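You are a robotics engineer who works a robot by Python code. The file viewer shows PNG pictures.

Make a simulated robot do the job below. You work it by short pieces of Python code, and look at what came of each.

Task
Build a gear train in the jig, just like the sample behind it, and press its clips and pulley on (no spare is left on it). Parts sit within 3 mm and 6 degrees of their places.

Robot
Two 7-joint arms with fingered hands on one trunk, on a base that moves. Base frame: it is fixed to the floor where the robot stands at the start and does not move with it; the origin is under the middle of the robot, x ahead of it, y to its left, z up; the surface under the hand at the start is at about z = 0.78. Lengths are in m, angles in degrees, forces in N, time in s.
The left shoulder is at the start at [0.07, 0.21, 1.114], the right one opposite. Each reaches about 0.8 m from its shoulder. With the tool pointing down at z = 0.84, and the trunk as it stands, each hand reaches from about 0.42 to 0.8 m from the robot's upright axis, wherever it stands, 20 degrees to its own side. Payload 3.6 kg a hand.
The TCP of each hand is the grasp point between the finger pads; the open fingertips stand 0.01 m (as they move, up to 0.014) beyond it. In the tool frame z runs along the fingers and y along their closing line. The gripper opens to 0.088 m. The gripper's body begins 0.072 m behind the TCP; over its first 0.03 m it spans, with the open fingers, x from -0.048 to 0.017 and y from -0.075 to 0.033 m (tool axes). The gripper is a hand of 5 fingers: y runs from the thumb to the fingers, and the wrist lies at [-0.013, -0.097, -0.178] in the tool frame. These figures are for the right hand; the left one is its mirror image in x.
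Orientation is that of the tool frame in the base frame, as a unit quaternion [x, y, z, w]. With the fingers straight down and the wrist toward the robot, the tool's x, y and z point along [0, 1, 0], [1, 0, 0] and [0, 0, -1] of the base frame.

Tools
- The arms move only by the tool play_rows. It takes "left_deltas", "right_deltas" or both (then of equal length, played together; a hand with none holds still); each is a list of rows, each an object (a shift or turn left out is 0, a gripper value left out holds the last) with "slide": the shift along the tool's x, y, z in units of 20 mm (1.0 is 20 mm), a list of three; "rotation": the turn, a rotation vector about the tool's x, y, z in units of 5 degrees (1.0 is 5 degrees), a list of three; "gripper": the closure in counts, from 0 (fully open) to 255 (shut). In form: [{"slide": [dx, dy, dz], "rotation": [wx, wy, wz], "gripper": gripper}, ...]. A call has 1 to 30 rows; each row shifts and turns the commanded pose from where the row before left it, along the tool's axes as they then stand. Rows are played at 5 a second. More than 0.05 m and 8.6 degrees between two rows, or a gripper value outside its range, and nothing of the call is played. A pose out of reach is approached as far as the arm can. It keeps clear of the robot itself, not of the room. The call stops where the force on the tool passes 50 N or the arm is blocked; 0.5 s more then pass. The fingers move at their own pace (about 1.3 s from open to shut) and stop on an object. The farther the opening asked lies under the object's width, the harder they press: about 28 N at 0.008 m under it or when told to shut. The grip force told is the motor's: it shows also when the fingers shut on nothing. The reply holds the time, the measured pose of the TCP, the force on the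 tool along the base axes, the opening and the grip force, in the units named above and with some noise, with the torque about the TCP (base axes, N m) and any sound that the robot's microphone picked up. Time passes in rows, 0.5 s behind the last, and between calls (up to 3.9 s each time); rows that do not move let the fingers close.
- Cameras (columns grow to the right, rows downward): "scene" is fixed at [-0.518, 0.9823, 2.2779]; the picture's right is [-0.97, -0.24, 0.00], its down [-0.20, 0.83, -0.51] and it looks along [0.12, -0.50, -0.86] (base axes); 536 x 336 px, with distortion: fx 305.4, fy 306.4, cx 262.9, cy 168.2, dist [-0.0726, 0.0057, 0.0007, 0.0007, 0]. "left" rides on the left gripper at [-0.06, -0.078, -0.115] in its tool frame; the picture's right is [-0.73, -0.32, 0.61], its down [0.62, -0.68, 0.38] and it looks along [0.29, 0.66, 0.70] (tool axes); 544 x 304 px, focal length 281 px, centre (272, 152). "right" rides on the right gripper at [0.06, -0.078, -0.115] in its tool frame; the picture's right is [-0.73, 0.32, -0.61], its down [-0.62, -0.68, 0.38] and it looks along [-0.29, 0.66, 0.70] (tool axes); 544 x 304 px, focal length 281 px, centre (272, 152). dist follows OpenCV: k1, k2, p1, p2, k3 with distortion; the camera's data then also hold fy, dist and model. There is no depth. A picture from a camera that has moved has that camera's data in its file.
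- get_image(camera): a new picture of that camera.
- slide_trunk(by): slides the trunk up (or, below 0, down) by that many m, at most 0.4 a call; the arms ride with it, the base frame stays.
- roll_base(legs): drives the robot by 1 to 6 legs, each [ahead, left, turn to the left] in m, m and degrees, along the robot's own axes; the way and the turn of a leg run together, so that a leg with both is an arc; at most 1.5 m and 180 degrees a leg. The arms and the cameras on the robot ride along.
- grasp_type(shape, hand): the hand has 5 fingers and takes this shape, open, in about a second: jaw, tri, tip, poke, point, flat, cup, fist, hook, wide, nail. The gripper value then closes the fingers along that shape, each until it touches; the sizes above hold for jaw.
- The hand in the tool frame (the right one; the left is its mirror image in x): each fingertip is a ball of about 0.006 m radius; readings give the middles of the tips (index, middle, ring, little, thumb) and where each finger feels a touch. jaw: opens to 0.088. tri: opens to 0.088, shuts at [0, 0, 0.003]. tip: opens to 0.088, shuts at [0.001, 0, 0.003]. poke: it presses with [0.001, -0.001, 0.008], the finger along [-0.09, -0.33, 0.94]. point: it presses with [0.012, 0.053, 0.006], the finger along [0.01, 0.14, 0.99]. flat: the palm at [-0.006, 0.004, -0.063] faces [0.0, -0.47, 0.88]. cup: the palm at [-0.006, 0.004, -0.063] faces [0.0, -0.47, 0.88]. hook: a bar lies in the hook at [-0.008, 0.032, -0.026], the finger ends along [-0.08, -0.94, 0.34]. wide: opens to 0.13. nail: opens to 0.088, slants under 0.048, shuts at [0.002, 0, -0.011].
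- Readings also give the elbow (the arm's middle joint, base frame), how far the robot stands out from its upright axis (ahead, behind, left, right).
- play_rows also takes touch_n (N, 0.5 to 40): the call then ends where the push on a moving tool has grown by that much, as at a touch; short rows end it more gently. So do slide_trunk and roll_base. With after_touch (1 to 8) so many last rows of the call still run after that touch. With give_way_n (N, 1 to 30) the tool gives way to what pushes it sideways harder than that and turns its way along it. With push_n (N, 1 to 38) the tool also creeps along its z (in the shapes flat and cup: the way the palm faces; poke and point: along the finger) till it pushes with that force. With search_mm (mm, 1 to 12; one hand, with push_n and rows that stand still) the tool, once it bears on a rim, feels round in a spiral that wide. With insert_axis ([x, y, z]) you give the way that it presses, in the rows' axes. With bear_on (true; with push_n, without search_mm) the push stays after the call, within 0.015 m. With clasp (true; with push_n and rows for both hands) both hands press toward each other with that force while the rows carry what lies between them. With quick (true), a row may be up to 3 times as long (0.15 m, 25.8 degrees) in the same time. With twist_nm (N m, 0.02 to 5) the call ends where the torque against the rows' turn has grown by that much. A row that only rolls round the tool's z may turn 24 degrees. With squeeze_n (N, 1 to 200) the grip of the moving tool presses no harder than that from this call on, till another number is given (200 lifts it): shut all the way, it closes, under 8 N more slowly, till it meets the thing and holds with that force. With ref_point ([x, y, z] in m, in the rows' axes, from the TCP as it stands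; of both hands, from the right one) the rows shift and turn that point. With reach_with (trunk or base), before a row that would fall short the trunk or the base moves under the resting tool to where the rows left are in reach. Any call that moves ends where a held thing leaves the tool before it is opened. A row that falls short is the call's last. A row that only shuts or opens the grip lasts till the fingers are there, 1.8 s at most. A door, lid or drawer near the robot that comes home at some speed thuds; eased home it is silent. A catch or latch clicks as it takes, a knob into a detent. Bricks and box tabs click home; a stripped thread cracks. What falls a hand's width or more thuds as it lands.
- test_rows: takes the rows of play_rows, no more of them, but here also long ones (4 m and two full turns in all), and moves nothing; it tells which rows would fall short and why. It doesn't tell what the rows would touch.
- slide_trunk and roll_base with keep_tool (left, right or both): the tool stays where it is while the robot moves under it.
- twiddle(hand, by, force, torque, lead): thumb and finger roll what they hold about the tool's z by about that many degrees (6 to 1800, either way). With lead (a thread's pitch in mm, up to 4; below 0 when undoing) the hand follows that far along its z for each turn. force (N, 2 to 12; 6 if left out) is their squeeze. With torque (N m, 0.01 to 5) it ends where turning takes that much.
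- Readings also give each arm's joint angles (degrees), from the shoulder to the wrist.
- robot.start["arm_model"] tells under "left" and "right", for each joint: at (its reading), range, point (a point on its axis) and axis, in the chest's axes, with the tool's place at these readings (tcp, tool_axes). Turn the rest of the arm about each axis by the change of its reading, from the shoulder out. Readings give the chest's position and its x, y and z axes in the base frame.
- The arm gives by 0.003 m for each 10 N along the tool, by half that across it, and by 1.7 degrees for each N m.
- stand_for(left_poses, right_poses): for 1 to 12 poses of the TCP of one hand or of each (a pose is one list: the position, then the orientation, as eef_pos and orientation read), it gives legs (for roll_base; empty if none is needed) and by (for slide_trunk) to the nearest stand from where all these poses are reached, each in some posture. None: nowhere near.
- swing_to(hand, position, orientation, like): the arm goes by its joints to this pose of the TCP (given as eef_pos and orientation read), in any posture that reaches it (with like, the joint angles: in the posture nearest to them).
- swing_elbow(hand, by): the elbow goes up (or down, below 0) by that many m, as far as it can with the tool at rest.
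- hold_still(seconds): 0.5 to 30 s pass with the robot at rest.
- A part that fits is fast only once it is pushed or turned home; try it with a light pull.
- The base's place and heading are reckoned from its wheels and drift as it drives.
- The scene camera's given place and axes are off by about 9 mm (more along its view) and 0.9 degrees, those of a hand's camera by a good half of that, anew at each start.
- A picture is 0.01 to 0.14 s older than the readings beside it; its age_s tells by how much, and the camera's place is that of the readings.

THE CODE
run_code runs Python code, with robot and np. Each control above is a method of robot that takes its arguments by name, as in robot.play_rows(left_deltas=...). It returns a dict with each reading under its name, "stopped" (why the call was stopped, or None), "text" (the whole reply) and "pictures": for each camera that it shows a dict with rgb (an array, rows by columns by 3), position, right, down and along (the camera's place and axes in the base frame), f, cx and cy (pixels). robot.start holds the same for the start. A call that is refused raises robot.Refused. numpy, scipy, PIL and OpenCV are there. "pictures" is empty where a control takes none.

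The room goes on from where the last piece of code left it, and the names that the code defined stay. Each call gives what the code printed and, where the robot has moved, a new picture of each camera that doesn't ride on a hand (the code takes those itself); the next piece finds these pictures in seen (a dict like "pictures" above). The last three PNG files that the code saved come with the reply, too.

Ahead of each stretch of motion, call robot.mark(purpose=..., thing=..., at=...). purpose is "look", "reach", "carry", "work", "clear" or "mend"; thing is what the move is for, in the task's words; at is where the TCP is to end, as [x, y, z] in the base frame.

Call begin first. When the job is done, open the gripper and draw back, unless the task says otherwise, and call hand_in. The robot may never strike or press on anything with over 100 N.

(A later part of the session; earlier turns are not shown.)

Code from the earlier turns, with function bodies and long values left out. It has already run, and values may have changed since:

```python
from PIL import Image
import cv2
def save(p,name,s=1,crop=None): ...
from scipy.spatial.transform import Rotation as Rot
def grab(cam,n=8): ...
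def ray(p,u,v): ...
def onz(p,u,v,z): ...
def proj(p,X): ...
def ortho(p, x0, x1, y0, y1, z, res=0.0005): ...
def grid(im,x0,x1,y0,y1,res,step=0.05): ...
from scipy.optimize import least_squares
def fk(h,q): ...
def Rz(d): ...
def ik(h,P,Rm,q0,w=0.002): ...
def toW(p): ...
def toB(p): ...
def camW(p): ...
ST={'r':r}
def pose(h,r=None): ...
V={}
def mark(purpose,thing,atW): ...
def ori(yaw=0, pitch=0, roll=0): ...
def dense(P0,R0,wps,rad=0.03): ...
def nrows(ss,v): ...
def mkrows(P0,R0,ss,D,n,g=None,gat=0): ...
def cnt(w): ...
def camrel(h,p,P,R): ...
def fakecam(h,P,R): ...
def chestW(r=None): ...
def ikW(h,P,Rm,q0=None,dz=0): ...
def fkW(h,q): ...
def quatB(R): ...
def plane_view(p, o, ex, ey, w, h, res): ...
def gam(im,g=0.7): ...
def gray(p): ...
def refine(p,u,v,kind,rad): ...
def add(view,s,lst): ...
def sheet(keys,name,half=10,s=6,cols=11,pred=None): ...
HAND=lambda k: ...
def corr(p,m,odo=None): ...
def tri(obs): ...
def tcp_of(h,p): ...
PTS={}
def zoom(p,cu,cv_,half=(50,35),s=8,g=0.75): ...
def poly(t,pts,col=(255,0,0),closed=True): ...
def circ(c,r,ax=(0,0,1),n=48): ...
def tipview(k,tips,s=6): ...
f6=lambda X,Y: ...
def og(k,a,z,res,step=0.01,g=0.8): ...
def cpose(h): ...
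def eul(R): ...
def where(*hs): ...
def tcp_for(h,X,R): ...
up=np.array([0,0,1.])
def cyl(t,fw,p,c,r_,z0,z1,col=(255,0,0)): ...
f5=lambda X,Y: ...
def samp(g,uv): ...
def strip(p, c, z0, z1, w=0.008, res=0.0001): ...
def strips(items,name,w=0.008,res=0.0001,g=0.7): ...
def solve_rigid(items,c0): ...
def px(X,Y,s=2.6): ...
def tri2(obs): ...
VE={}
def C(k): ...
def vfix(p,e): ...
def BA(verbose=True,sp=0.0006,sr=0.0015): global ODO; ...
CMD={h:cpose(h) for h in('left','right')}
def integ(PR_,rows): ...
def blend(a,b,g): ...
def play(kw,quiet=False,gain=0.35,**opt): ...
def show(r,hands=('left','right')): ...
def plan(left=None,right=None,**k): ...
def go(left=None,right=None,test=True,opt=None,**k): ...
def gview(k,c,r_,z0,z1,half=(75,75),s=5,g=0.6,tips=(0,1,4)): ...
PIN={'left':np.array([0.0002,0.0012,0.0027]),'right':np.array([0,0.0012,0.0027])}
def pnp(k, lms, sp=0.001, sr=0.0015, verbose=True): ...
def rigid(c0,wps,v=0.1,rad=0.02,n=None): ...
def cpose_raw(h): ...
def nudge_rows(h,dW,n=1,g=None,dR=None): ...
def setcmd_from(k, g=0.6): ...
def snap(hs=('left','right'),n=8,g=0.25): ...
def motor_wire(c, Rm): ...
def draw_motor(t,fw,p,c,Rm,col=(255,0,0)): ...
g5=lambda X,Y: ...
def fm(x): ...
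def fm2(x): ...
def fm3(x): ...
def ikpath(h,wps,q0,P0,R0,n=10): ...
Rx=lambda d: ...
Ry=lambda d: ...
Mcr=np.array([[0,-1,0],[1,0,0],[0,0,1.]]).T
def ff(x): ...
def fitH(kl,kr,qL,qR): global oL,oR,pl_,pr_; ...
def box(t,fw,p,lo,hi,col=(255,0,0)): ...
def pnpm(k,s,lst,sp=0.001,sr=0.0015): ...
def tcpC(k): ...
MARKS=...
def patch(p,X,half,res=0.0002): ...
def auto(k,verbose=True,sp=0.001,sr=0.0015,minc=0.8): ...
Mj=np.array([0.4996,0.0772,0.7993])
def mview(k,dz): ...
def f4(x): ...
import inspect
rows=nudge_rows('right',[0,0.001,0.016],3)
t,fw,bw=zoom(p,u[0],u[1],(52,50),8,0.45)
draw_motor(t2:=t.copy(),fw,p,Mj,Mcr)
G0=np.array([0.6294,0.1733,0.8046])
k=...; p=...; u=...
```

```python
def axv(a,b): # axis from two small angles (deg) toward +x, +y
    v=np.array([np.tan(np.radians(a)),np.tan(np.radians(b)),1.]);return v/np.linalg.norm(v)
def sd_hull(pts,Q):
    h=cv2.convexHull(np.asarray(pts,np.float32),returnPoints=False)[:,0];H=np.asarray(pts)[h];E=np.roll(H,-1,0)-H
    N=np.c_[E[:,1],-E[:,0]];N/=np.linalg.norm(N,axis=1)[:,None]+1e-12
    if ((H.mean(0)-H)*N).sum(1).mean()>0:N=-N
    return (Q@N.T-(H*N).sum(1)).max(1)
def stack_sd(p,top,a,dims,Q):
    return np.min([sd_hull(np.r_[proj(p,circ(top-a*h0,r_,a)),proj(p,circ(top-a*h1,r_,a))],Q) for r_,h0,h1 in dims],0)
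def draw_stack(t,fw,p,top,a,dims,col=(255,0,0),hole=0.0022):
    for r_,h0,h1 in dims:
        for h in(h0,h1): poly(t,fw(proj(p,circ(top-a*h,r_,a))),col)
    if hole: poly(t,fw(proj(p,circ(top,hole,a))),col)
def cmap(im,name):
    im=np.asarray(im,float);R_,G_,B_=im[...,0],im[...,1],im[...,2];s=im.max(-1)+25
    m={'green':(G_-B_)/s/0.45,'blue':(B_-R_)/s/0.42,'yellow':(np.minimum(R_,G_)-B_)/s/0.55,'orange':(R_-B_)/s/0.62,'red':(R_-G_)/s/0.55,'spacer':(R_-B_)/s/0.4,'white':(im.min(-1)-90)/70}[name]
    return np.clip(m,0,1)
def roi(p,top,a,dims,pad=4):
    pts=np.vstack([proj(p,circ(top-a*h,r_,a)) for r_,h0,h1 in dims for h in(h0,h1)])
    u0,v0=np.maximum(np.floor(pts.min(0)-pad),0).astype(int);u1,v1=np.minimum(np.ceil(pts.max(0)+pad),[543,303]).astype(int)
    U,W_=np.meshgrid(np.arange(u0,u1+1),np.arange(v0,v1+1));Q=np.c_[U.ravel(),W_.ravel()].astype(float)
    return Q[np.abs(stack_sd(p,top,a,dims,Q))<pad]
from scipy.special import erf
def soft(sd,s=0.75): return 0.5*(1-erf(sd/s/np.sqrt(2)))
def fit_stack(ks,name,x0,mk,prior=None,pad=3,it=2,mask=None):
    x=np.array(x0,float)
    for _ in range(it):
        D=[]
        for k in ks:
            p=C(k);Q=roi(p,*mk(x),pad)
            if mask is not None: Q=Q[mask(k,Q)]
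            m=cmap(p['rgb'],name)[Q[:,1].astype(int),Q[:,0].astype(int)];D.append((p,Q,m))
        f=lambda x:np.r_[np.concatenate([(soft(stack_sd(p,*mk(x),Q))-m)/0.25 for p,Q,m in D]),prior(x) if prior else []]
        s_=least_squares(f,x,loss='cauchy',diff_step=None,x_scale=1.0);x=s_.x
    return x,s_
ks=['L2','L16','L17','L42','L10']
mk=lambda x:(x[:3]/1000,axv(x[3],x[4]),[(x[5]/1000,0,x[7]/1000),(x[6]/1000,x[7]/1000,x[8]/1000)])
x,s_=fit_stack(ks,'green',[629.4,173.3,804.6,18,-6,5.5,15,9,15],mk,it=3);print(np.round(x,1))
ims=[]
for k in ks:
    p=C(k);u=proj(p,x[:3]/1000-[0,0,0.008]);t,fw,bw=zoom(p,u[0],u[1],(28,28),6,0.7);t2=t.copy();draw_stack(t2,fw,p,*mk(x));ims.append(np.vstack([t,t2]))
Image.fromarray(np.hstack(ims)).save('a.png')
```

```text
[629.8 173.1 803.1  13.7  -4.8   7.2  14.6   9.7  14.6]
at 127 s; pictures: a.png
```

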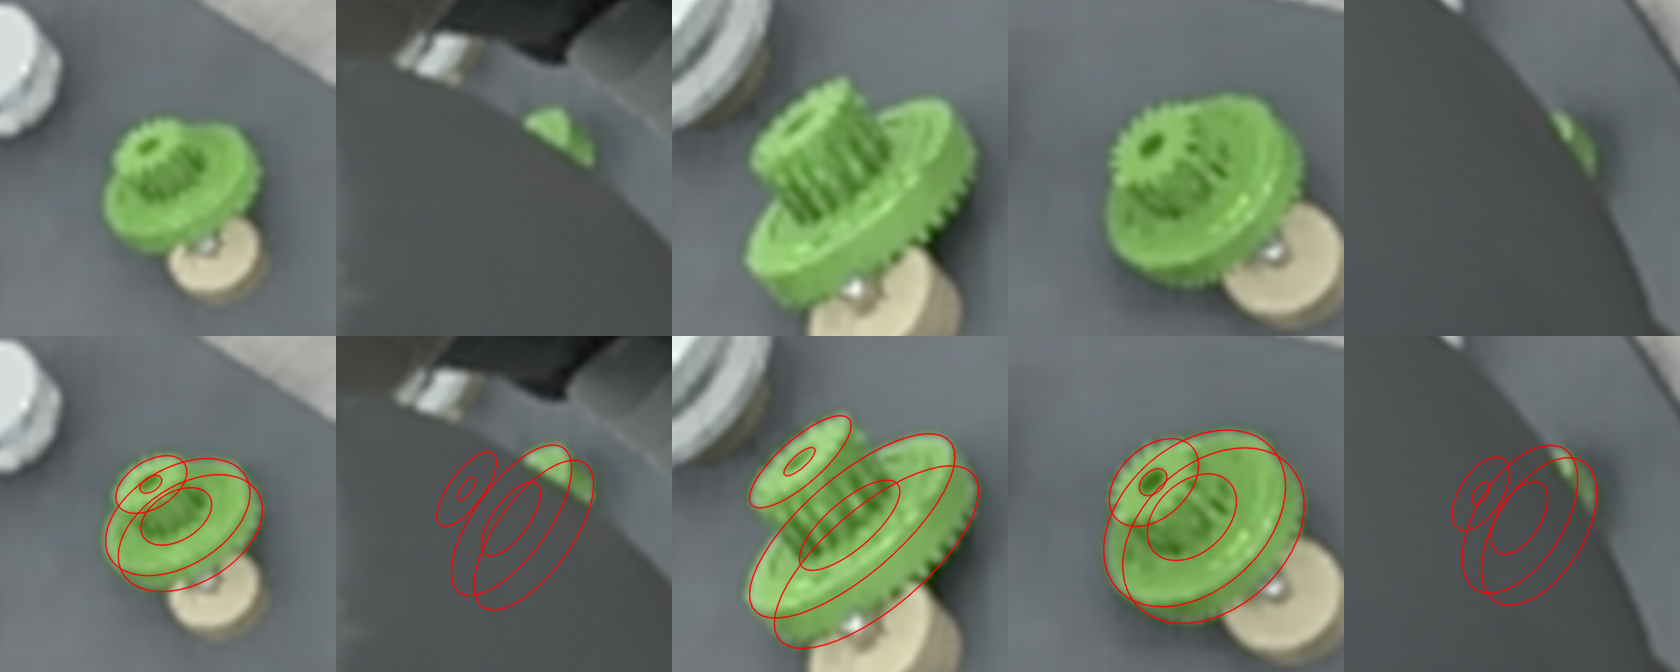

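```python
GE={}
x,s_=fit_stack(['L2','L17','L42'],'green',x,mk,it=2);GE['green']=x;print('green',np.round(x,1))
rowsI=[]
init={'yellow':[664.8,229.8,799.1,0,0,6,19,9,15],'blue':[543.5,180.3,806.6,0,0,6,21.7,9,15],'white':[543,258.5,807,0,0,6,17.3,9,15],'orange':[611.9,258.2,820.7,0,0,4.5,25,24,30]}
for n,x0 in init.items():
    ks=[]
    for k in ['L2','L17','L42','L25','R1']:
        p=C(k);u=proj(p,np.array(x0[:3])/1000)
        if 15<u[0]<530 and 10<u[1]<310: ks.append(k)
    ims=[]
    for k in ks:
        p=C(k);u=proj(p,np.array(x0[:3])/1000-[0,0,0.008]);t,fw,bw=zoom(p,u[0],u[1],(45,40),3.5,0.7);draw_stack(t,fw,p,*mk(np.array(x0,float)));cv2.putText(t,k,(5,15),0,0.5,(255,255,0));ims.append(t)
    im=np.hstack(ims);rowsI.append(np.pad(im,((0,0),(0,5*315-im.shape[1]),(0,0))))
Image.fromarray(np.vstack(rowsI)).save('a.png')
```

```text
green [629.5 172.9 803.5  12.5  -5.8   7.3  14.7   9.7  15. ]
at 127 s; pictures: a.png
```

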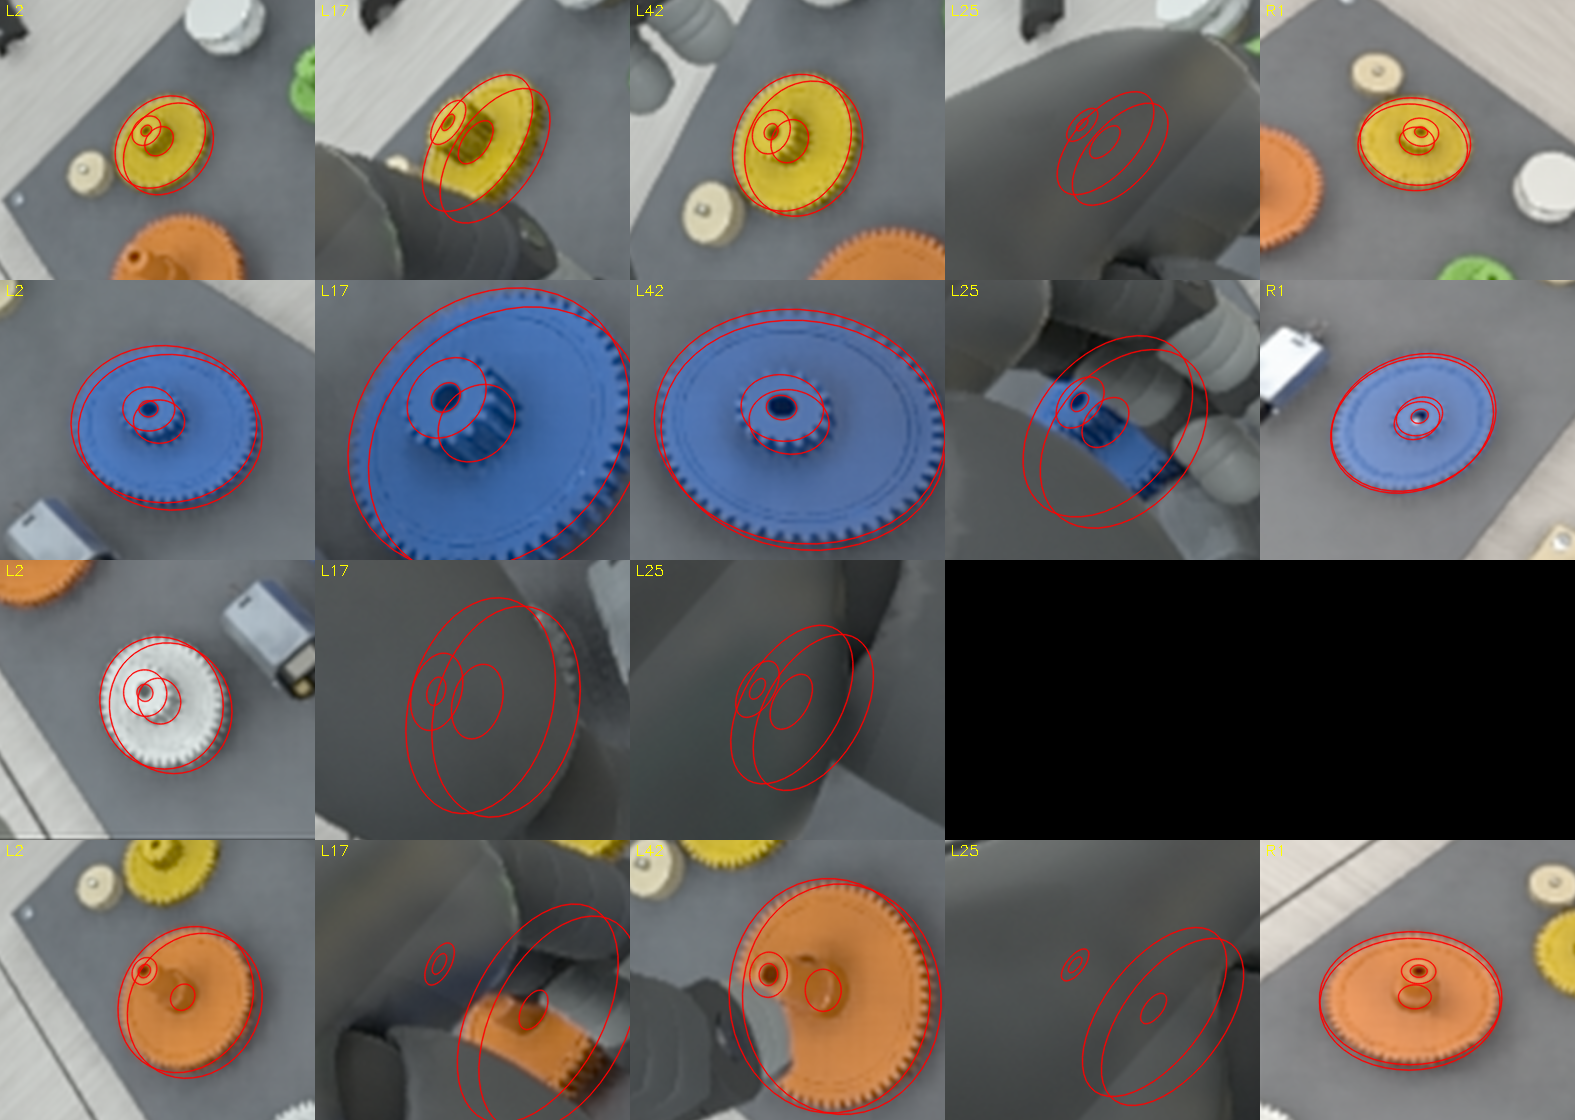

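```python
def align(R,a):
    z=R[:,2];t=-np.asarray(a,float)/np.linalg.norm(a);v=np.cross(z,t);s=np.linalg.norm(v)
    return R if s<1e-9 else Rot.from_rotvec(v/s*np.arctan2(s,z@t)).as_matrix()@R
top,a,dims=mk(GE['green'])
RL=align(ori(-20),a);PL=tcp_for('left',top-a*0.002,RL);print(eul(RL),PL,PIN)
P,R=CMD['right'];RR=ori(20)
kw=plan(left=[(PL+a*0.035,RL)],right=[(P+[0,0,0.035],R),(P+[0,-0.005,0.08],ori(2,0,-12)),(np.array([0.53,-0.13,0.895]),ori(16)),(np.array([0.54,-0.19,0.862]),RR)],v=0.16,gl=cnt(0.021),gr=cnt(0.022),rad=0.02)
print(len(kw['left_deltas']),robot.test_rows(**kw)['text'])
print(ikW('left',PL,RL,ST['r']['left_joint angles']))
```

```text
[-20.13   1.06 -13.7 ] [0.6297 0.1729 0.8041] {'left': array([0.    , 0.    , 0.0027]), 'right': array([0.    , 0.0012, 0.0027])}
16 every row is in reach
left fingertips at the last pose, as now bent (base frame): [[0.352, 0.695, 0.829], [0.351, 0.71, 0.829], [0.328, 0.721, 0.886], [0.327, 0.73, 0.891], [0.294, 0.698, 0.843]]
right fingertips at the last pose, as now bent (base frame): [[0.386, 0.344, 0.856], [0.395, 0.334, 0.857], [0.395, 0.314, 0.906], [0.401, 0.306, 0.912], [0.378, 0.327, 0.857]]
(array([ 80.5229,  31.6796, -95.5166,  67.9614,  77.0582, -55.4437,  20.7183]), np.float64(5.553723485244575e-07), np.float64(0.0020275834276988185), np.float64(25.55628521439261))
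at 127 s; pictures: scene
```

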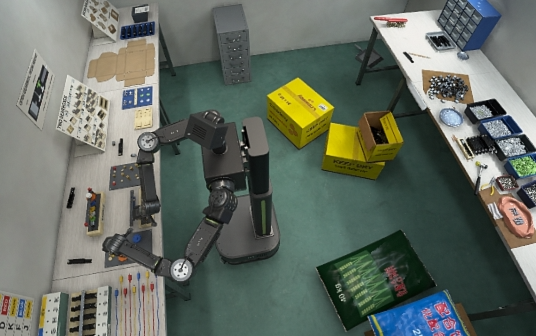

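```python
mark('reach','green gear and spacer',PL)
r=play(kw)
ks=snap()
for k in ks: auto(k)
save(V[ks[0]],'a.png',2);save(V[ks[1]],'b.png',3)
```

```text
left rest-cmd mm [ 0.1 -2.1 -0.3]   right rest-cmd mm [-1.1 -2.2 -2. ]
left P [0.6374 0.1673 0.8378] [-20.6   1.  -13.7] F [ 0.6 -0.3 -1.1] w 0.02 gf 0.0 q [ 71.  30. -71.  68.  64. -70.  16.]
right P [ 0.5389 -0.1922  0.86  ] [19.7  0.4 -0.3] F [1.  0.4 0.6] w 0.0215 gf 0.1 q [ 105.   52. -124.  109. -120.   39. -125.]
t 131.1 []
views ['L46', 'R46']
L46 fix [-0.9  0.5 -0.1  1.1  0.3 -1.2] {'mLfr': (0.96, 0.5), 'mLfl': (0.93, 0.5), 'bL': (0.95, 0.0)}
R46 fix [-0.1 -0.4 -0.3  0.4  0.9 -1.2] {'jfr': (0.92, 0.1), 'mRfl': (0.98, 0.4), 'b4': (0.99, 0.2), 'b5': (0.99, 0.2)}
at 131 s; pictures: scene, a.png, b.png
```

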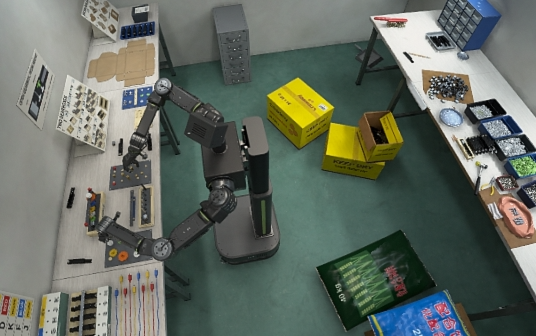

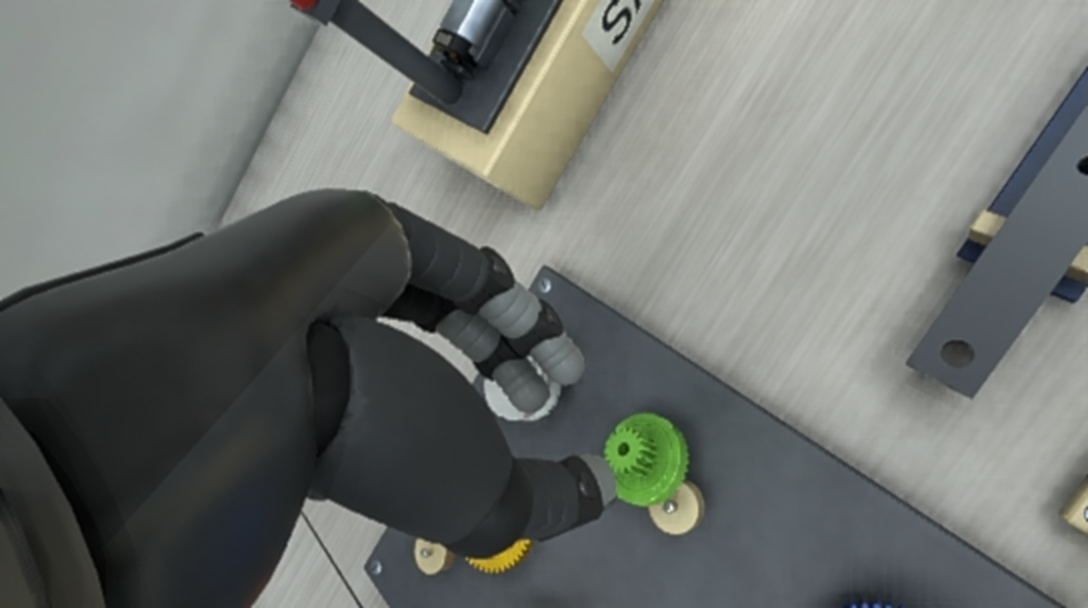

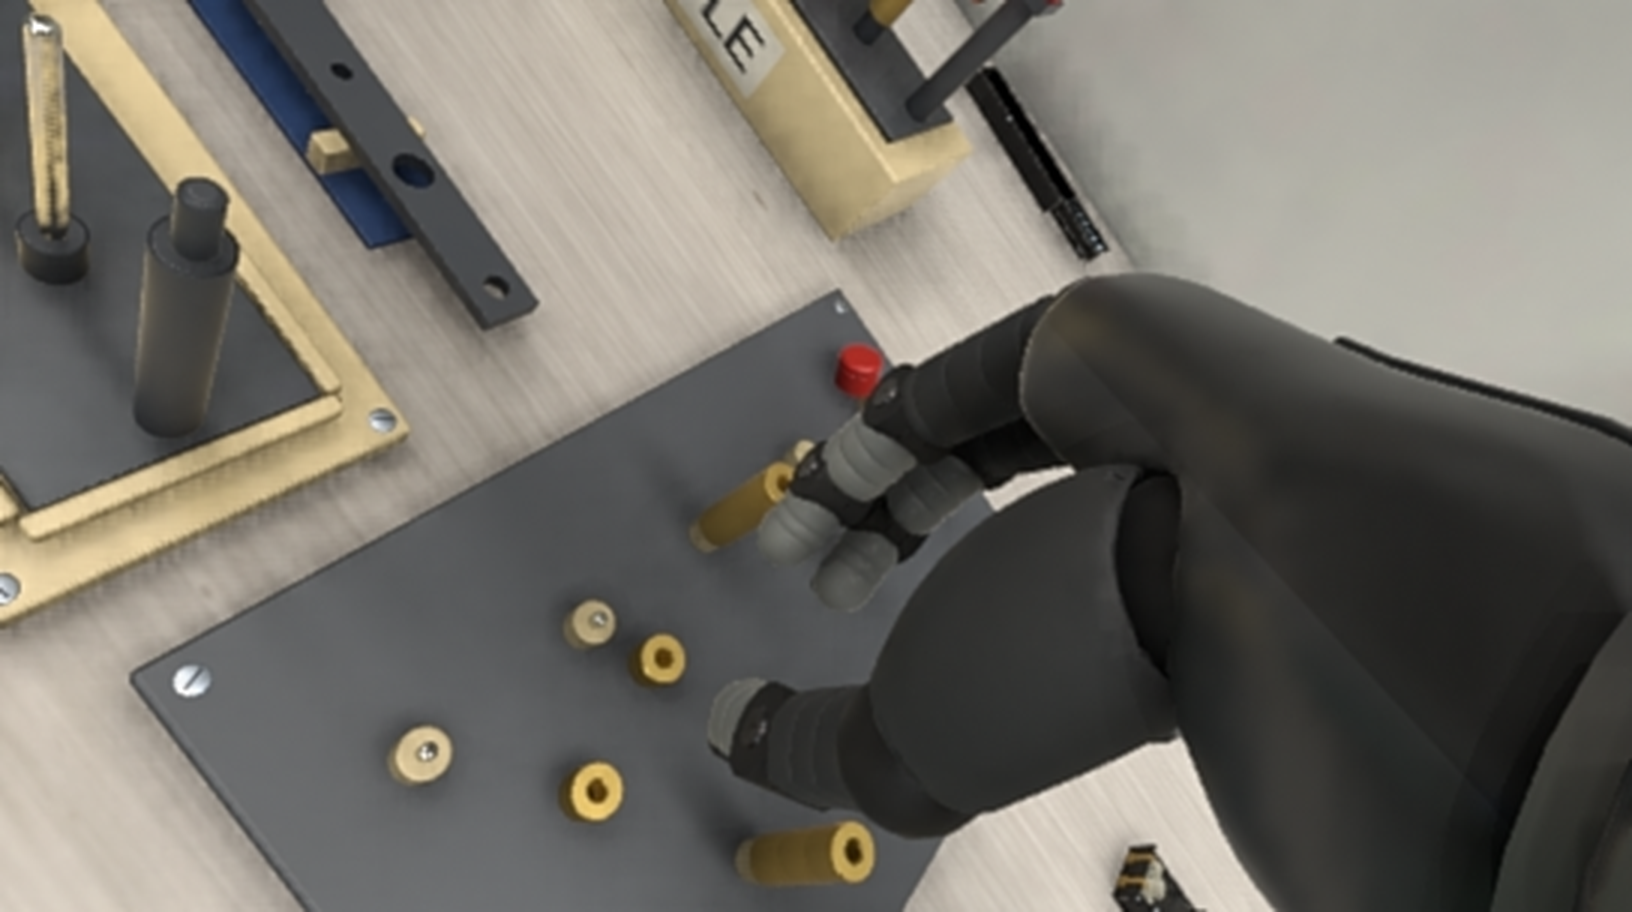

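```python
names='GHCFBEAD'
cands=[k for k in V if k in VE and k[0]!='S']
vis={}
for n in names:
    X=PTS['sp'+n];vis[n]=[]
    for k in cands:
        p=C(k);d=X-p['position']
        if d@p['along']<0.05: continue
        u=proj(p,X)
        if not(8<u[0]<536 and 8<u[1]<296): continue
        m=cmap(p['rgb'],'spacer');a_=m[int(u[1])-4:int(u[1])+5,int(u[0])-4:int(u[0])+5].mean()
        if a_>0.3: vis[n].append((k,round(float(np.linalg.norm(d)),2),round(float(np.degrees(np.arcsin(-d[2]/np.linalg.norm(d)))))))
    print(n,np.round(X,4),vis[n])
p=C('R46');ims=[]
for n in 'GHCF':
    X=PTS['sp'+n];u=proj(p,X-[0,0,0.005 if n in'GH' else 0.02]);t,fw,bw=zoom(p,u[0],u[1],(16,16) if n in'GH' else (28,28),14 if n in'GH' else 8,0.7);ims.append(t)
Image.fromarray(np.vstack([np.hstack(ims[:2]),np.hstack(ims[2:])])).save('a.png')
```

```text
G [ 0.5505 -0.1896  0.7952] [('L0', 0.38, 71), ('R6', 0.26, 42), ('R8', 0.25, 42), ('R9', 0.25, 42), ('R13', 0.26, 42), ('R14', 0.25, 41), ('R15', 0.25, 41), ('R16', 0.25, 41), ('R17', 0.21, 68), ('R46', 0.21, 59)]
H [ 0.5187 -0.2008  0.798 ] [('L0', 0.37, 72), ('R17', 0.2, 72), ('R46', 0.2, 65)]
C [ 0.5877 -0.1728  0.8248] [('L0', 0.36, 67), ('R17', 0.2, 56), ('R38', 0.4, 20), ('R39', 0.39, 12), ('R45', 0.39, 13), ('R46', 0.21, 47)]
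F [ 0.5424 -0.2431  0.8247] [('L0', 0.36, 64), ('R46', 0.2, 50)]
B [ 0.6238 -0.2073  0.81  ] [('L0', 0.39, 61), ('R13', 0.31, 31), ('R14', 0.3, 30), ('R15', 0.3, 30), ('R16', 0.3, 30), ('R17', 0.24, 50), ('R38', 0.45, 20), ('R45', 0.44, 13)]
E [ 0.5746 -0.2383  0.81  ] [('L0', 0.38, 63)]
A [ 0.6759 -0.2119  0.802 ] [('L0', 0.42, 56), ('R1', 0.59, 44)]
D [ 0.6159 -0.2596  0.802 ] [('L0', 0.41, 58), ('R6', 0.33, 30), ('R8', 0.33, 30), ('R9', 0.33, 30), ('R10', 0.35, 36), ('R14', 0.33, 29), ('R17', 0.26, 48), ('R38', 0.5, 19), ('R39', 0.48, 13), ('R40', 0.48, 12), ('R41', 0.48, 12), ('R42', 0.48, 12), ('R43', 0.48, 12), ('R44', 0.48, 12), ('R45', 0.48, 13)]
at 131 s; pictures: a.png
```

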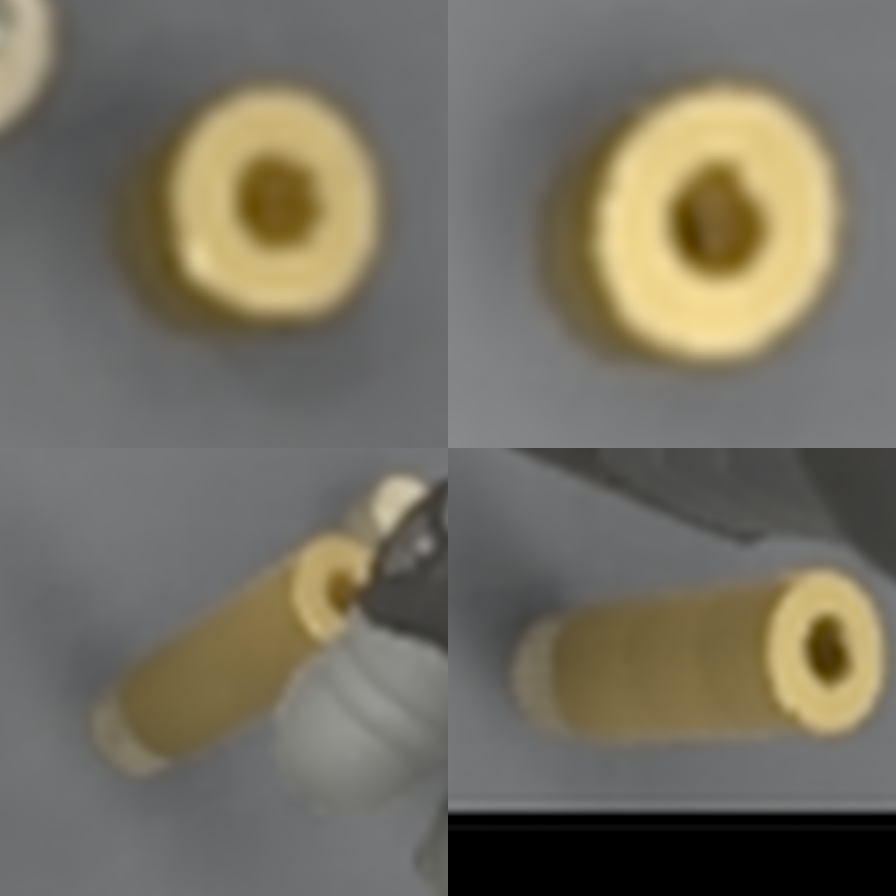

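```python
def layers_sp(p,top,a,r_,L,rh,Q,s=0.7,peg=None):
    ct=proj(p,circ(top,r_,a));cb=proj(p,circ(top-a*L,r_,a))
    body=soft(sd_hull(np.r_[ct,cb],Q),s);tp=soft(sd_hull(ct,Q),s);ho=soft(sd_hull(proj(p,circ(top,rh,a)),Q),s)
    Ls=[1-body,np.clip(body-tp,0,1),tp-ho,ho]
    if peg:
        pg=soft(sd_hull(np.r_[proj(p,circ(top-a*L,peg[0],a)),proj(p,circ(top-a*(L+peg[1]),peg[0],a))],Q),s);pg=np.clip(pg-body,0,1);Ls[0]=Ls[0]-pg;Ls.append(pg)
    return np.array(Ls).T
def reg_res(A,Q,I,lin=(0,1)):
    q=(Q-Q.mean(0))/Q.std(0);cols=[A]+[A[:,[j]]*q for j in lin]+[A[:,[0]]*np.c_[q**2,q[:,0]*q[:,1]]]
    M_=np.hstack(cols);w=np.ones(len(Q))
    for _ in range(3):
        c=np.linalg.solve((M_*w[:,None]).T@M_+1e-3*np.eye(M_.shape[1]),(M_*w[:,None]).T@I);e=I-M_@c;w=1/(1+(e**2).sum(1)/3/10**2)
    return e
def chan(im,Q):
    I=np.asarray(im,float)[Q[:,1].astype(int),Q[:,0].astype(int)]
    return np.c_[I.mean(1)*0.6,(I[:,0]-I[:,2])*1.2,(I[:,1]-(I[:,0]+I[:,2])/2)*1.2]
def fit_sp(ks,x0,mkf,prior=None,pad=3,it=2,mask=None,peg=None):
    x=np.array(x0,float)
    for _ in range(it):
        D=[]
        for k in ks:
            p=C(k);top,a,r_,L,rh=mkf(x,k);dims=[(r_,0,L+(peg[1] if peg else 0))]
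            pts=np.vstack([proj(p,circ(top-a*h,r_,a)) for h in dims[0][1:]]);u0,v0=np.maximum(np.floor(pts.min(0)-pad),0).astype(int);u1,v1=np.minimum(np.ceil(pts.max(0)+pad),[543,303]).astype(int)
            U,W_=np.meshgrid(np.arange(u0,u1+1),np.arange(v0,v1+1));Q=np.c_[U.ravel(),W_.ravel()].astype(float);Q=Q[stack_sd(p,top,a,dims,Q)<pad]
            if mask is not None:Q=Q[mask(k,Q)]
            D.append((k,p,Q,chan(p['rgb'],Q)))
        f=lambda x:np.r_[np.concatenate([reg_res(layers_sp(p,*mkf(x,k),Q,peg=peg),Q,I).ravel()/8 for k,p,Q,I in D]),prior(x) if prior else []]
        s_=least_squares(f,x,loss='cauchy',diff_step=None);x=s_.x
    return x,s_
def showfit(ks,top,a,dims,half=(18,18),s=9,g=0.7,both=True):
    ims=[]
    for k in ks:
        p=C(k);u=proj(p,top-a*dims[-1][2]/2);t,fw,bw=zoom(p,u[0],u[1],half,s,g);t2=t.copy();draw_stack(t2,fw,p,top,a,dims);cv2.putText(t2,k,(5,15),0,0.5,(255,255,0));ims.append(np.vstack([t,t2]) if both else t2)
    return np.hstack(ims)
mks=lambda x,k=None:(x[:3]/1000,up,x[4]/1000,x[3]/1000,x[5]/1000)
SP={}
out=[]
for n,ks,L0 in[('G',['R46','R17','R16'],9),('H',['R46','R17'],9)]:
    for kk in [[k] for k in ks]+[ks]:
        X=PTS['sp'+n]*1000
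        pr=(lambda x:[(x[2]-x[3]-785)/0.05]) if len(kk)==1 else None
        x,s_=fit_sp(kk,[*X,L0,5.75,2.3],mks,prior=pr);print(n,kk,np.round(x,2),'bottom',round(x[2]-x[3],2))
    SP[n]=x;out.append(showfit(ks,x[:3]/1000,up,[(x[4]/1000,0,x[3]/1000)]))
Image.fromarray(np.hstack(out)).save('a.png')
```

```text
G ['R46'] [ 555.92 -191.2   786.33    1.33    5.91    2.6 ] bottom 785.0
G ['R17'] [ 552.86 -190.76  788.74    3.74    5.86    2.5 ] bottom 785.0
G ['R16'] [ 552.33 -191.11  792.25    7.25    5.8     2.24] bottom 785.0
G ['R46', 'R17', 'R16'] [ 551.05 -189.86  794.01    1.56    5.65    2.45] bottom 792.45
H ['R46'] [ 522.12 -203.13  788.87    3.87    5.88    2.53] bottom 785.0
H ['R17'] [ 520.53 -202.82  789.57    4.57    5.87    2.47] bottom 785.0
H ['R46', 'R17'] [ 519.2  -201.36  796.04    4.21    5.68    2.39] bottom 791.84
at 131 s; pictures: a.png
```

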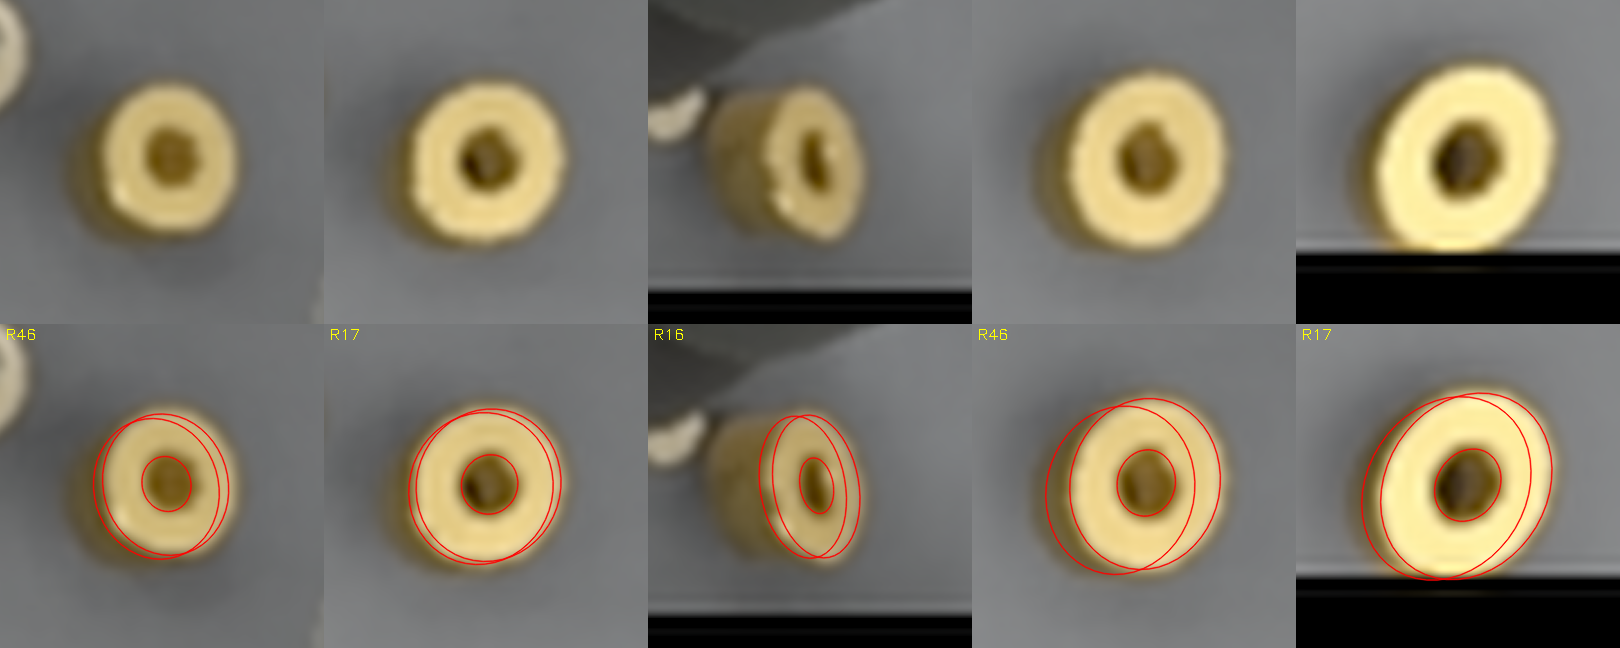

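```python
def prof(k,top,r_=0.00575,z0=None,z1=None,w=0.002):
    # along the near face line of an upright cylinder
    p=C(k);d=np.r_[top[:2]-p['position'][:2],0];d/=np.linalg.norm(d);e=np.array([d[1],-d[0],0])
    zs=np.arange(z0,z1,0.0001);ls=np.linspace(-w,w,9)
    X=np.r_[top[:2],0]+ls[None,:,None]*e-np.sqrt(r_**2-ls**2)[None,:,None]*d+zs[:,None,None]*up
    im=samp(np.asarray(p['rgb'],np.float32),proj(p,X)).astype(float);return zs,im.mean(1)
def plot(curves,name,W=1500,H=330):
    ims=[]
    for title,zs,ys in curves:
        im=np.full((H,W,3),255,np.uint8);fx=lambda z:(z-zs[0])/(zs[-1]-zs[0])*(W-1)
        for z in np.arange(np.ceil(zs[0]*1000),zs[-1]*1000):
            cv2.line(im,(int(fx(z/1000)),0),(int(fx(z/1000)),H),(225,225,225) if z%5 else (150,150,150));
            if z%5==0: cv2.putText(im,'%d'%z,(int(fx(z/1000))+2,H-5),0,0.45,(0,0,0))
        for y,col in zip(ys,[(0,0,0),(220,0,0),(0,0,220)]):
            y=(y-y.min())/(np.ptp(y)+1e-9);poly(im,np.c_[fx(zs),H-20-y*(H-40)],col,False)
        cv2.putText(im,title,(5,15),0,0.55,(0,100,0));ims.append(im)
    Image.fromarray(np.vstack(ims)).save(name)
cur=[]
for n,k,z in[('G','R46',794),('G','R17',794),('G','R16',794),('H','R46',794),('H','R17',794)]:
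    p=C(k);top=onz(p,*proj(p,SP[n][:3]/1000),z/1000)
    zs,I=prof(k,top,z0=0.775,z1=0.805);cur.append((n+k,zs,[I@[.3,.59,.11],I[:,0]-I[:,2],I[:,2]]))
plot(cur,'a.png',1200,220)
p=C('R46');ims=[]
for n in 'CF':
    X=PTS['sp'+n];u=proj(p,X-[0,0,0.02]);t,fw,bw=zoom(p,u[0],u[1],(28,28),12,1);t=np.clip((t.astype(float)-55)*3,0,255).astype(np.uint8);ims.append(t)
Image.fromarray(np.hstack(ims)).save('b.png')
```

```text
at 131 s; pictures: a.png, b.png
```

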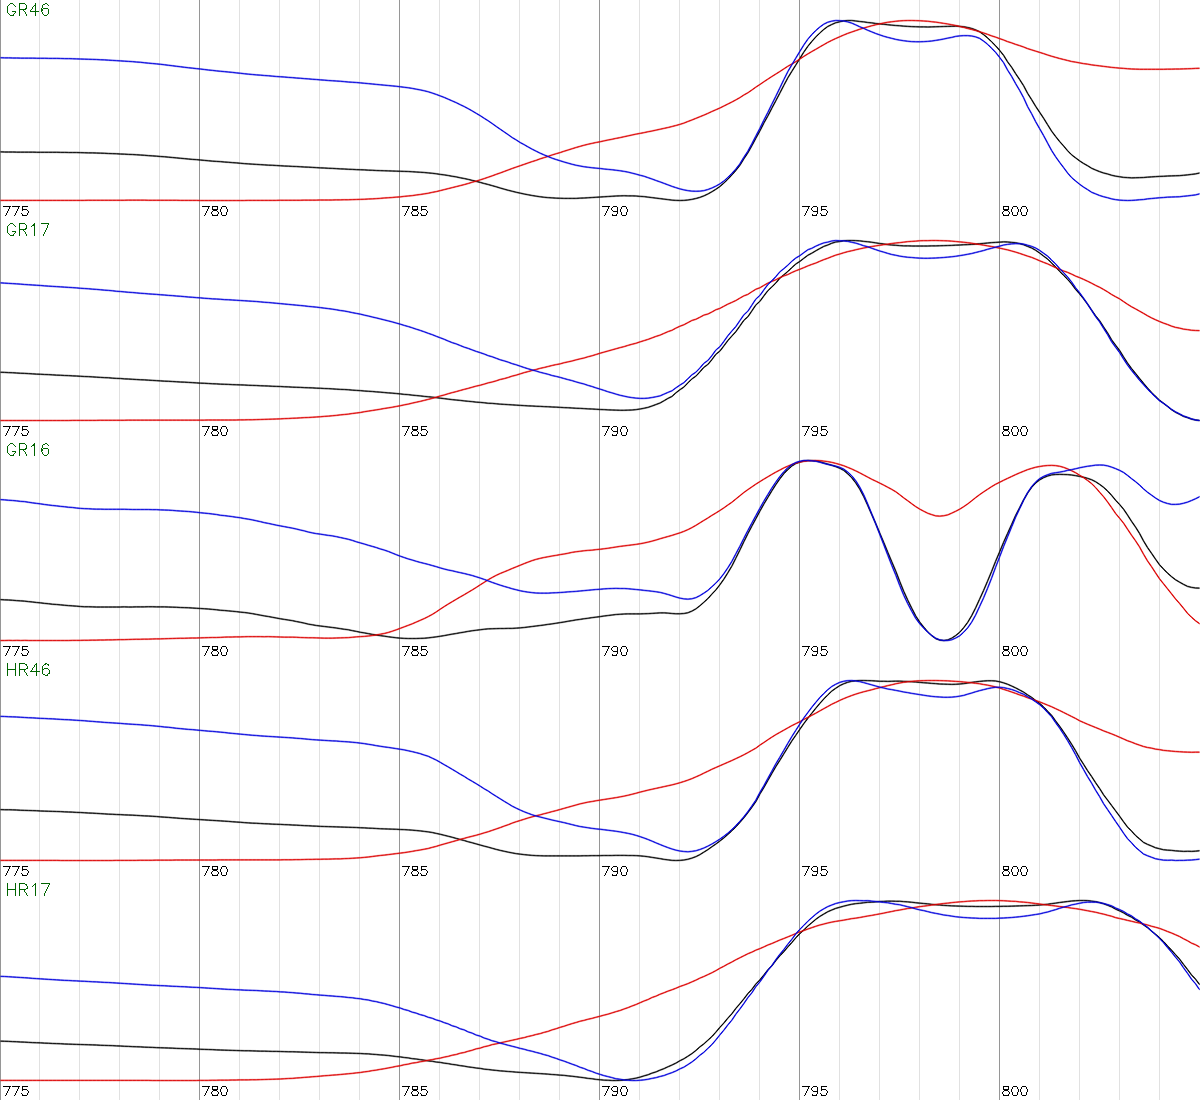

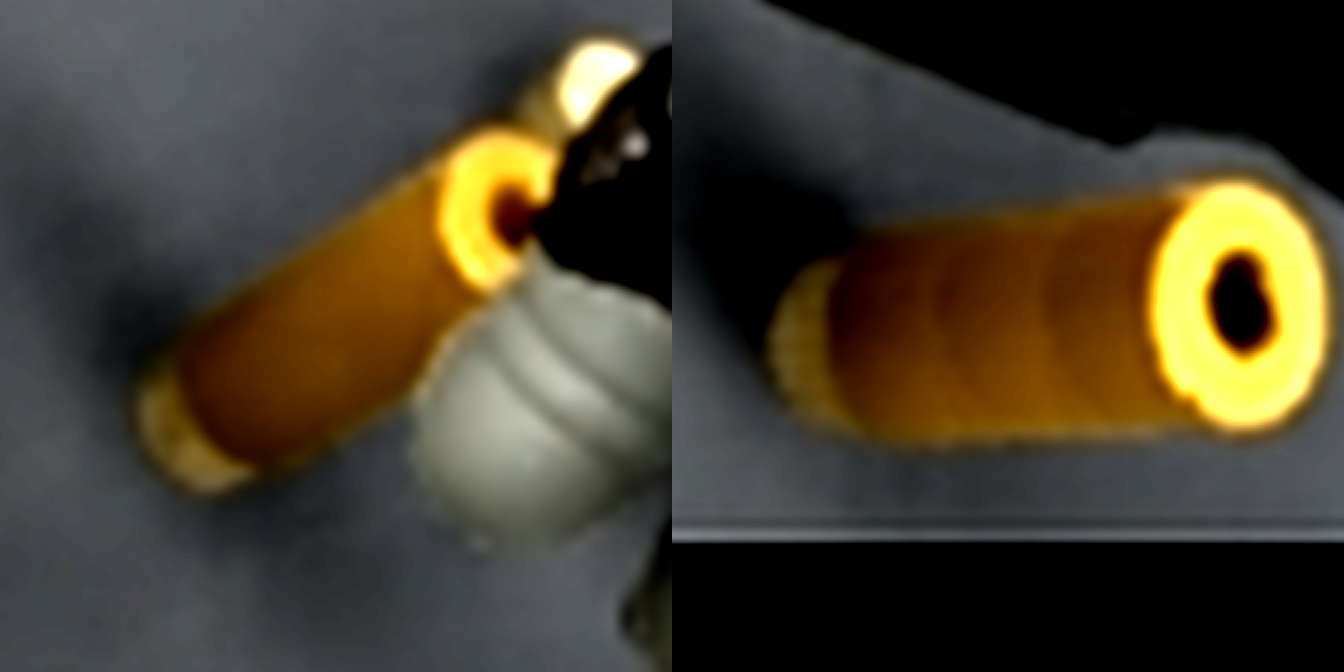

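```python
def fit_top(k,X,r_=0.00575,rh=0.0023,mask=None,a=up,free_r=True):
    p=C(k);x=np.r_[X[:2]*1000,r_*1000,rh*1000]
    for _ in range(2):
        top=np.r_[x[:2]/1000,X[2]];ct=proj(p,circ(top,r_,a));u0,v0=np.maximum(np.floor(ct.min(0)-3),0).astype(int);u1,v1=np.minimum(np.ceil(ct.max(0)+3),[543,303]).astype(int)
        U,W_=np.meshgrid(np.arange(u0,u1+1),np.arange(v0,v1+1));Q=np.c_[U.ravel(),W_.ravel()].astype(float);Q=Q[sd_hull(ct,Q)<2.5]
        if mask is not None:Q=Q[mask(Q)]
        I=(np.asarray(p['rgb'],float)@[.3,.59,.11])[Q[:,1].astype(int),Q[:,0].astype(int)][:,None]
        def f(x):
            top=np.r_[x[:2]/1000,X[2]];tp=soft(sd_hull(proj(p,circ(top,x[2]/1000,a)),Q),0.6);ho=soft(sd_hull(proj(p,circ(top,x[3]/1000,a)),Q),0.6)
            return np.r_[reg_res(np.c_[1-tp,tp-ho,ho],Q,I).ravel()/10,(x[2:]-[r_*1000,rh*1000])/(0.3 if free_r else 0.01)]
        x=least_squares(f,x,loss='cauchy').x
    return np.r_[x[:2]/1000,X[2]],x[2:]
for n,z in[('F',0.8243),('G',0.794),('H',0.794)]:
    for k in['R46','L0']+(['R17'] if n!='F' else []):
        X=onz(C(k),*proj(C(k),PTS['sp'+n]),z);t_,rr=fit_top(k,X);print(n,k,np.round(t_,4),np.round(rr,2))
        if k=='R46':SP[n]=t_
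def tipmask(k,extra=1.5,r_=0.0072):
    p=C(k);P,R=tcpC(k);cs=[P+R@np.array(V[k]['tips'][i]) for i in(0,1,4)]
    def m(Q):
        ok=np.ones(len(Q),bool)
        for c in cs: ok&=sd_hull(proj(p,circ(c,r_,c-p['position'])),Q)>extra
        return ok
    return m
x,s_=fit_stack(['L46','L17','L42','L2'],'green',GE['green'],mk,it=2,mask=lambda k,Q:tipmask(k)(Q));print(np.round(x,1));GE['green']=x
top,a,dims=mk(x)
Image.fromarray(showfit(['L46','L17'],top,a,dims,(32,32),7)).save('a.png')
for k in('L46','R46'):print(tcpC(k)[0],eul(tcpC(k)[1]),CMD[HAND(k)][0])
```

```text
F R46 [ 0.5436 -0.2435  0.8243] [5.84 2.4 ]
F L0 [ 0.5425 -0.2434  0.8243] [5.84 2.27]
G R46 [ 0.5516 -0.19    0.794 ] [5.81 2.49]
G L0 [ 0.5509 -0.19    0.794 ] [5.82 2.27]
G R17 [ 0.551  -0.1898  0.794 ] [5.77 2.47]
H R46 [ 0.5201 -0.202   0.794 ] [5.78 2.5 ]
H L0 [ 0.5194 -0.2019  0.794 ] [5.86 2.31]
H R17 [ 0.5196 -0.2018  0.794 ] [5.79 2.46]
Traceback (most recent call last):
  File "code94", line 24, in <module>
    x,s_=fit_stack(['L46','L17','L42','L2'],'green',GE['green'],mk,it=2,mask=lambda k,Q:tipmask(k)(Q));print(np.round(x,1));GE['green']=x
         ~~~~~~~~~^^^^^^^^^^^^^^^^^^^^^^^^^^^^^^^^^^^^^^^^^^^^^^^^^^^^^^^^^^^^^^^^^^^^^^^^^^^^^^^^^^^^
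  File "code87", line 31, in fit_stack
    if mask is not None: Q=Q[mask(k,Q)]
                             ~~~~^^^^^
  File "code94", line 24, in <lambda>
    x,s_=fit_stack(['L46','L17','L42','L2'],'green',GE['green'],mk,it=2,mask=lambda k,Q:tipmask(k)(Q));print(np.round(x,1));GE['green']=x
                                                                                        ~~~~~~~^^^
  File "code94", line 18, in tipmask
    p=C(k);P,R=tcpC(k);cs=[P+R@np.array(V[k]['tips'][i]) for i in(0,1,4)]
                                        ~~~~^^^^^^^^
KeyError: 'tips'
at 131 s; pictures: none, as the robot has not moved
```

```python
def tipmask(k,extra=1.5,r_=0.0072):
    if 'tips' not in V[k]: return lambda Q:np.ones(len(Q),bool)
    p=C(k);P,R=tcpC(k);cs=[P+R@np.array(V[k]['tips'][i]) for i in(0,1,4)]
    def m(Q):
        ok=np.ones(len(Q),bool)
        for c in cs: ok&=sd_hull(proj(p,circ(c,r_,c-p['position'])),Q)>extra
        return ok
    return m
x,s_=fit_stack(['L46','L17','L42','L2'],'green',GE['green'],mk,it=2,mask=lambda k,Q:tipmask(k)(Q));print(np.round(x,1));GE['green']=x
top,a,dims=mk(x)
Image.fromarray(showfit(['L46','L17'],top,a,dims,(32,32),7)).save('a.png')
for k in('L46','R46'):print(tcpC(k)[0],eul(tcpC(k)[1]),CMD[HAND(k)][0],eul(CMD[HAND(k)][1]))
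```

```text
[629.3 173.  803.8  13.8  -6.3   7.3  14.6   9.5  14.9]
[0.6364 0.1689 0.8379] [-20.41   1.11 -13.75] [0.6373 0.1687 0.838 ] [-20.28   1.06 -13.7 ]
[ 0.5392 -0.1916  0.8606] [19.78  0.25 -0.21] [ 0.5396 -0.1908  0.8613] [19.9   0.14 -0.11]
at 131 s; pictures: a.png
```

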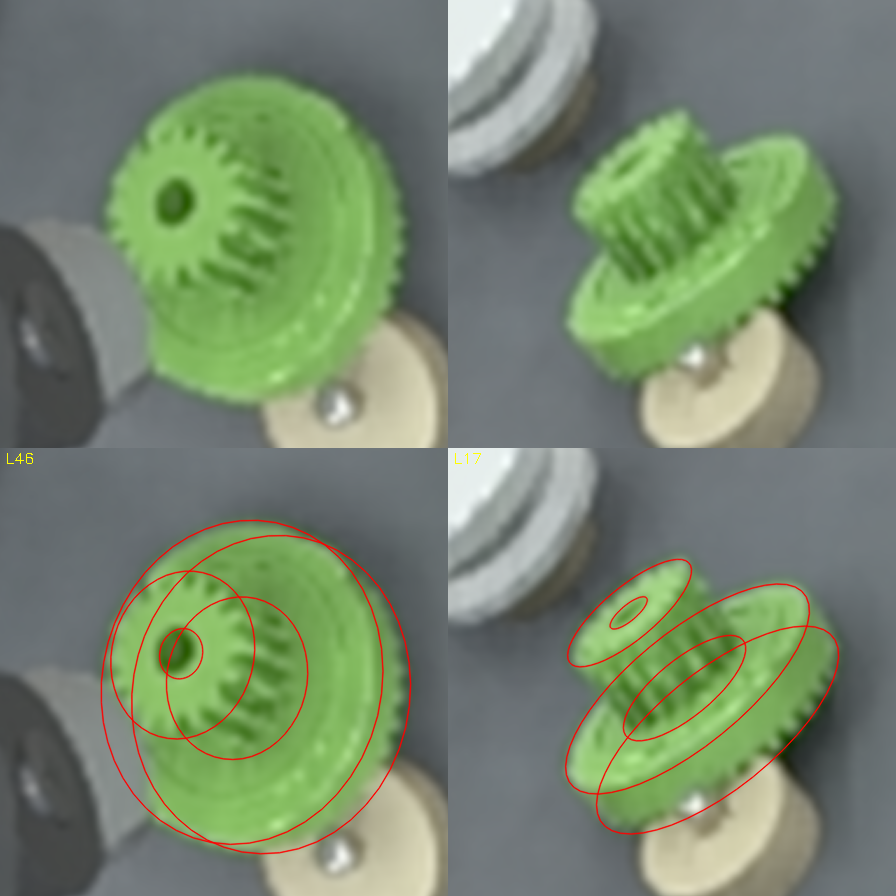

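```python
setcmd_from('L46');setcmd_from('R46')
RL=align(ori(-20),a);PL=tcp_for('left',top-a*0.002,RL)
SP['F']=np.array([0.5429,-0.2434,0.8245]);RR=ori(20);PR=tcp_for('right',SP['F']-[0,0,0.007],RR)+RR@[0,0.0006,0]
mark('reach','green gear and spacer',PL)
r=go(left=[(PL+a*0.02,RL),(PL,RL)],right=[(PR+[0,0,0.034],RR),(PR,RR)],v=0.07,rad=0.015)
ks=snap()
for k in ks: auto(k)
def tipsW(k):
    P,R=tcpC(k);return np.array([P+R@np.array(V[k]['tips'][i]) for i in(0,1,4)])
def hview(k,top=None,a=up,dims=None,half=(70,70),s=6,g=0.65,c=(272,222),tips=False):
    p=C(k);t,fw,bw=zoom(p,*c,half,s,g)
    if top is not None: draw_stack(t,fw,p,top,a,dims)
    if tips:
        for cc in tipsW(k): poly(t,fw(proj(p,circ(cc,0.006,cc-p['position']))),(0,255,255))
    return t
SPD=lambda L:[(0.0058,0,L)]
Image.fromarray(np.hstack([hview(ks[0],top,a,dims),hview(ks[1],SP['F'],up,SPD(0.032))])).save('a.png')
print(tcpC(ks[0])[0]-PL,tcpC(ks[1])[0]-PR)
```

```text
L46 marks-cmd [-0.8  0.3 -0.2]
R46 marks-cmd [-0.4 -0.8 -0.7]
   left rest-cmd mm [-1.8 -1.5  0. ]   right rest-cmd mm [-0.8  0.2 -2.1]
left P [0.6276 0.1714 0.8045] [-20.    1.  -14.8] F [-0.  -1.3  0.1] w 0.02 gf 0.1 q [ 68.  30. -71.  68.  62. -68.  17.]
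right P [ 0.5415 -0.2434  0.8181] [19.6  0.2  0.1] F [-0.3 -0.2 -0.5] w 0.0215 gf 0.0 q [  99.   58. -124.  105. -121.   33. -134.]
t 134.0 []
views ['L47', 'R47']
L47 fix [-0.2  0.4  0.3 -0.5  0.1  1.7] {'mLfr': (0.83, 1.0), 'mLfl': (0.99, 0.2), 'bL': (0.98, 0.1)}
R47 fix [ 0.5 -0.7  0.5 -0.   0.2 -1.6] {'jfr': (0.89, 0.1), 'mRfl': (0.96, 0.3)}
[-0.0012 -0.0003  0.0003] [-0.     -0.0007 -0.0006]
at 134 s; pictures: scene, a.png
```

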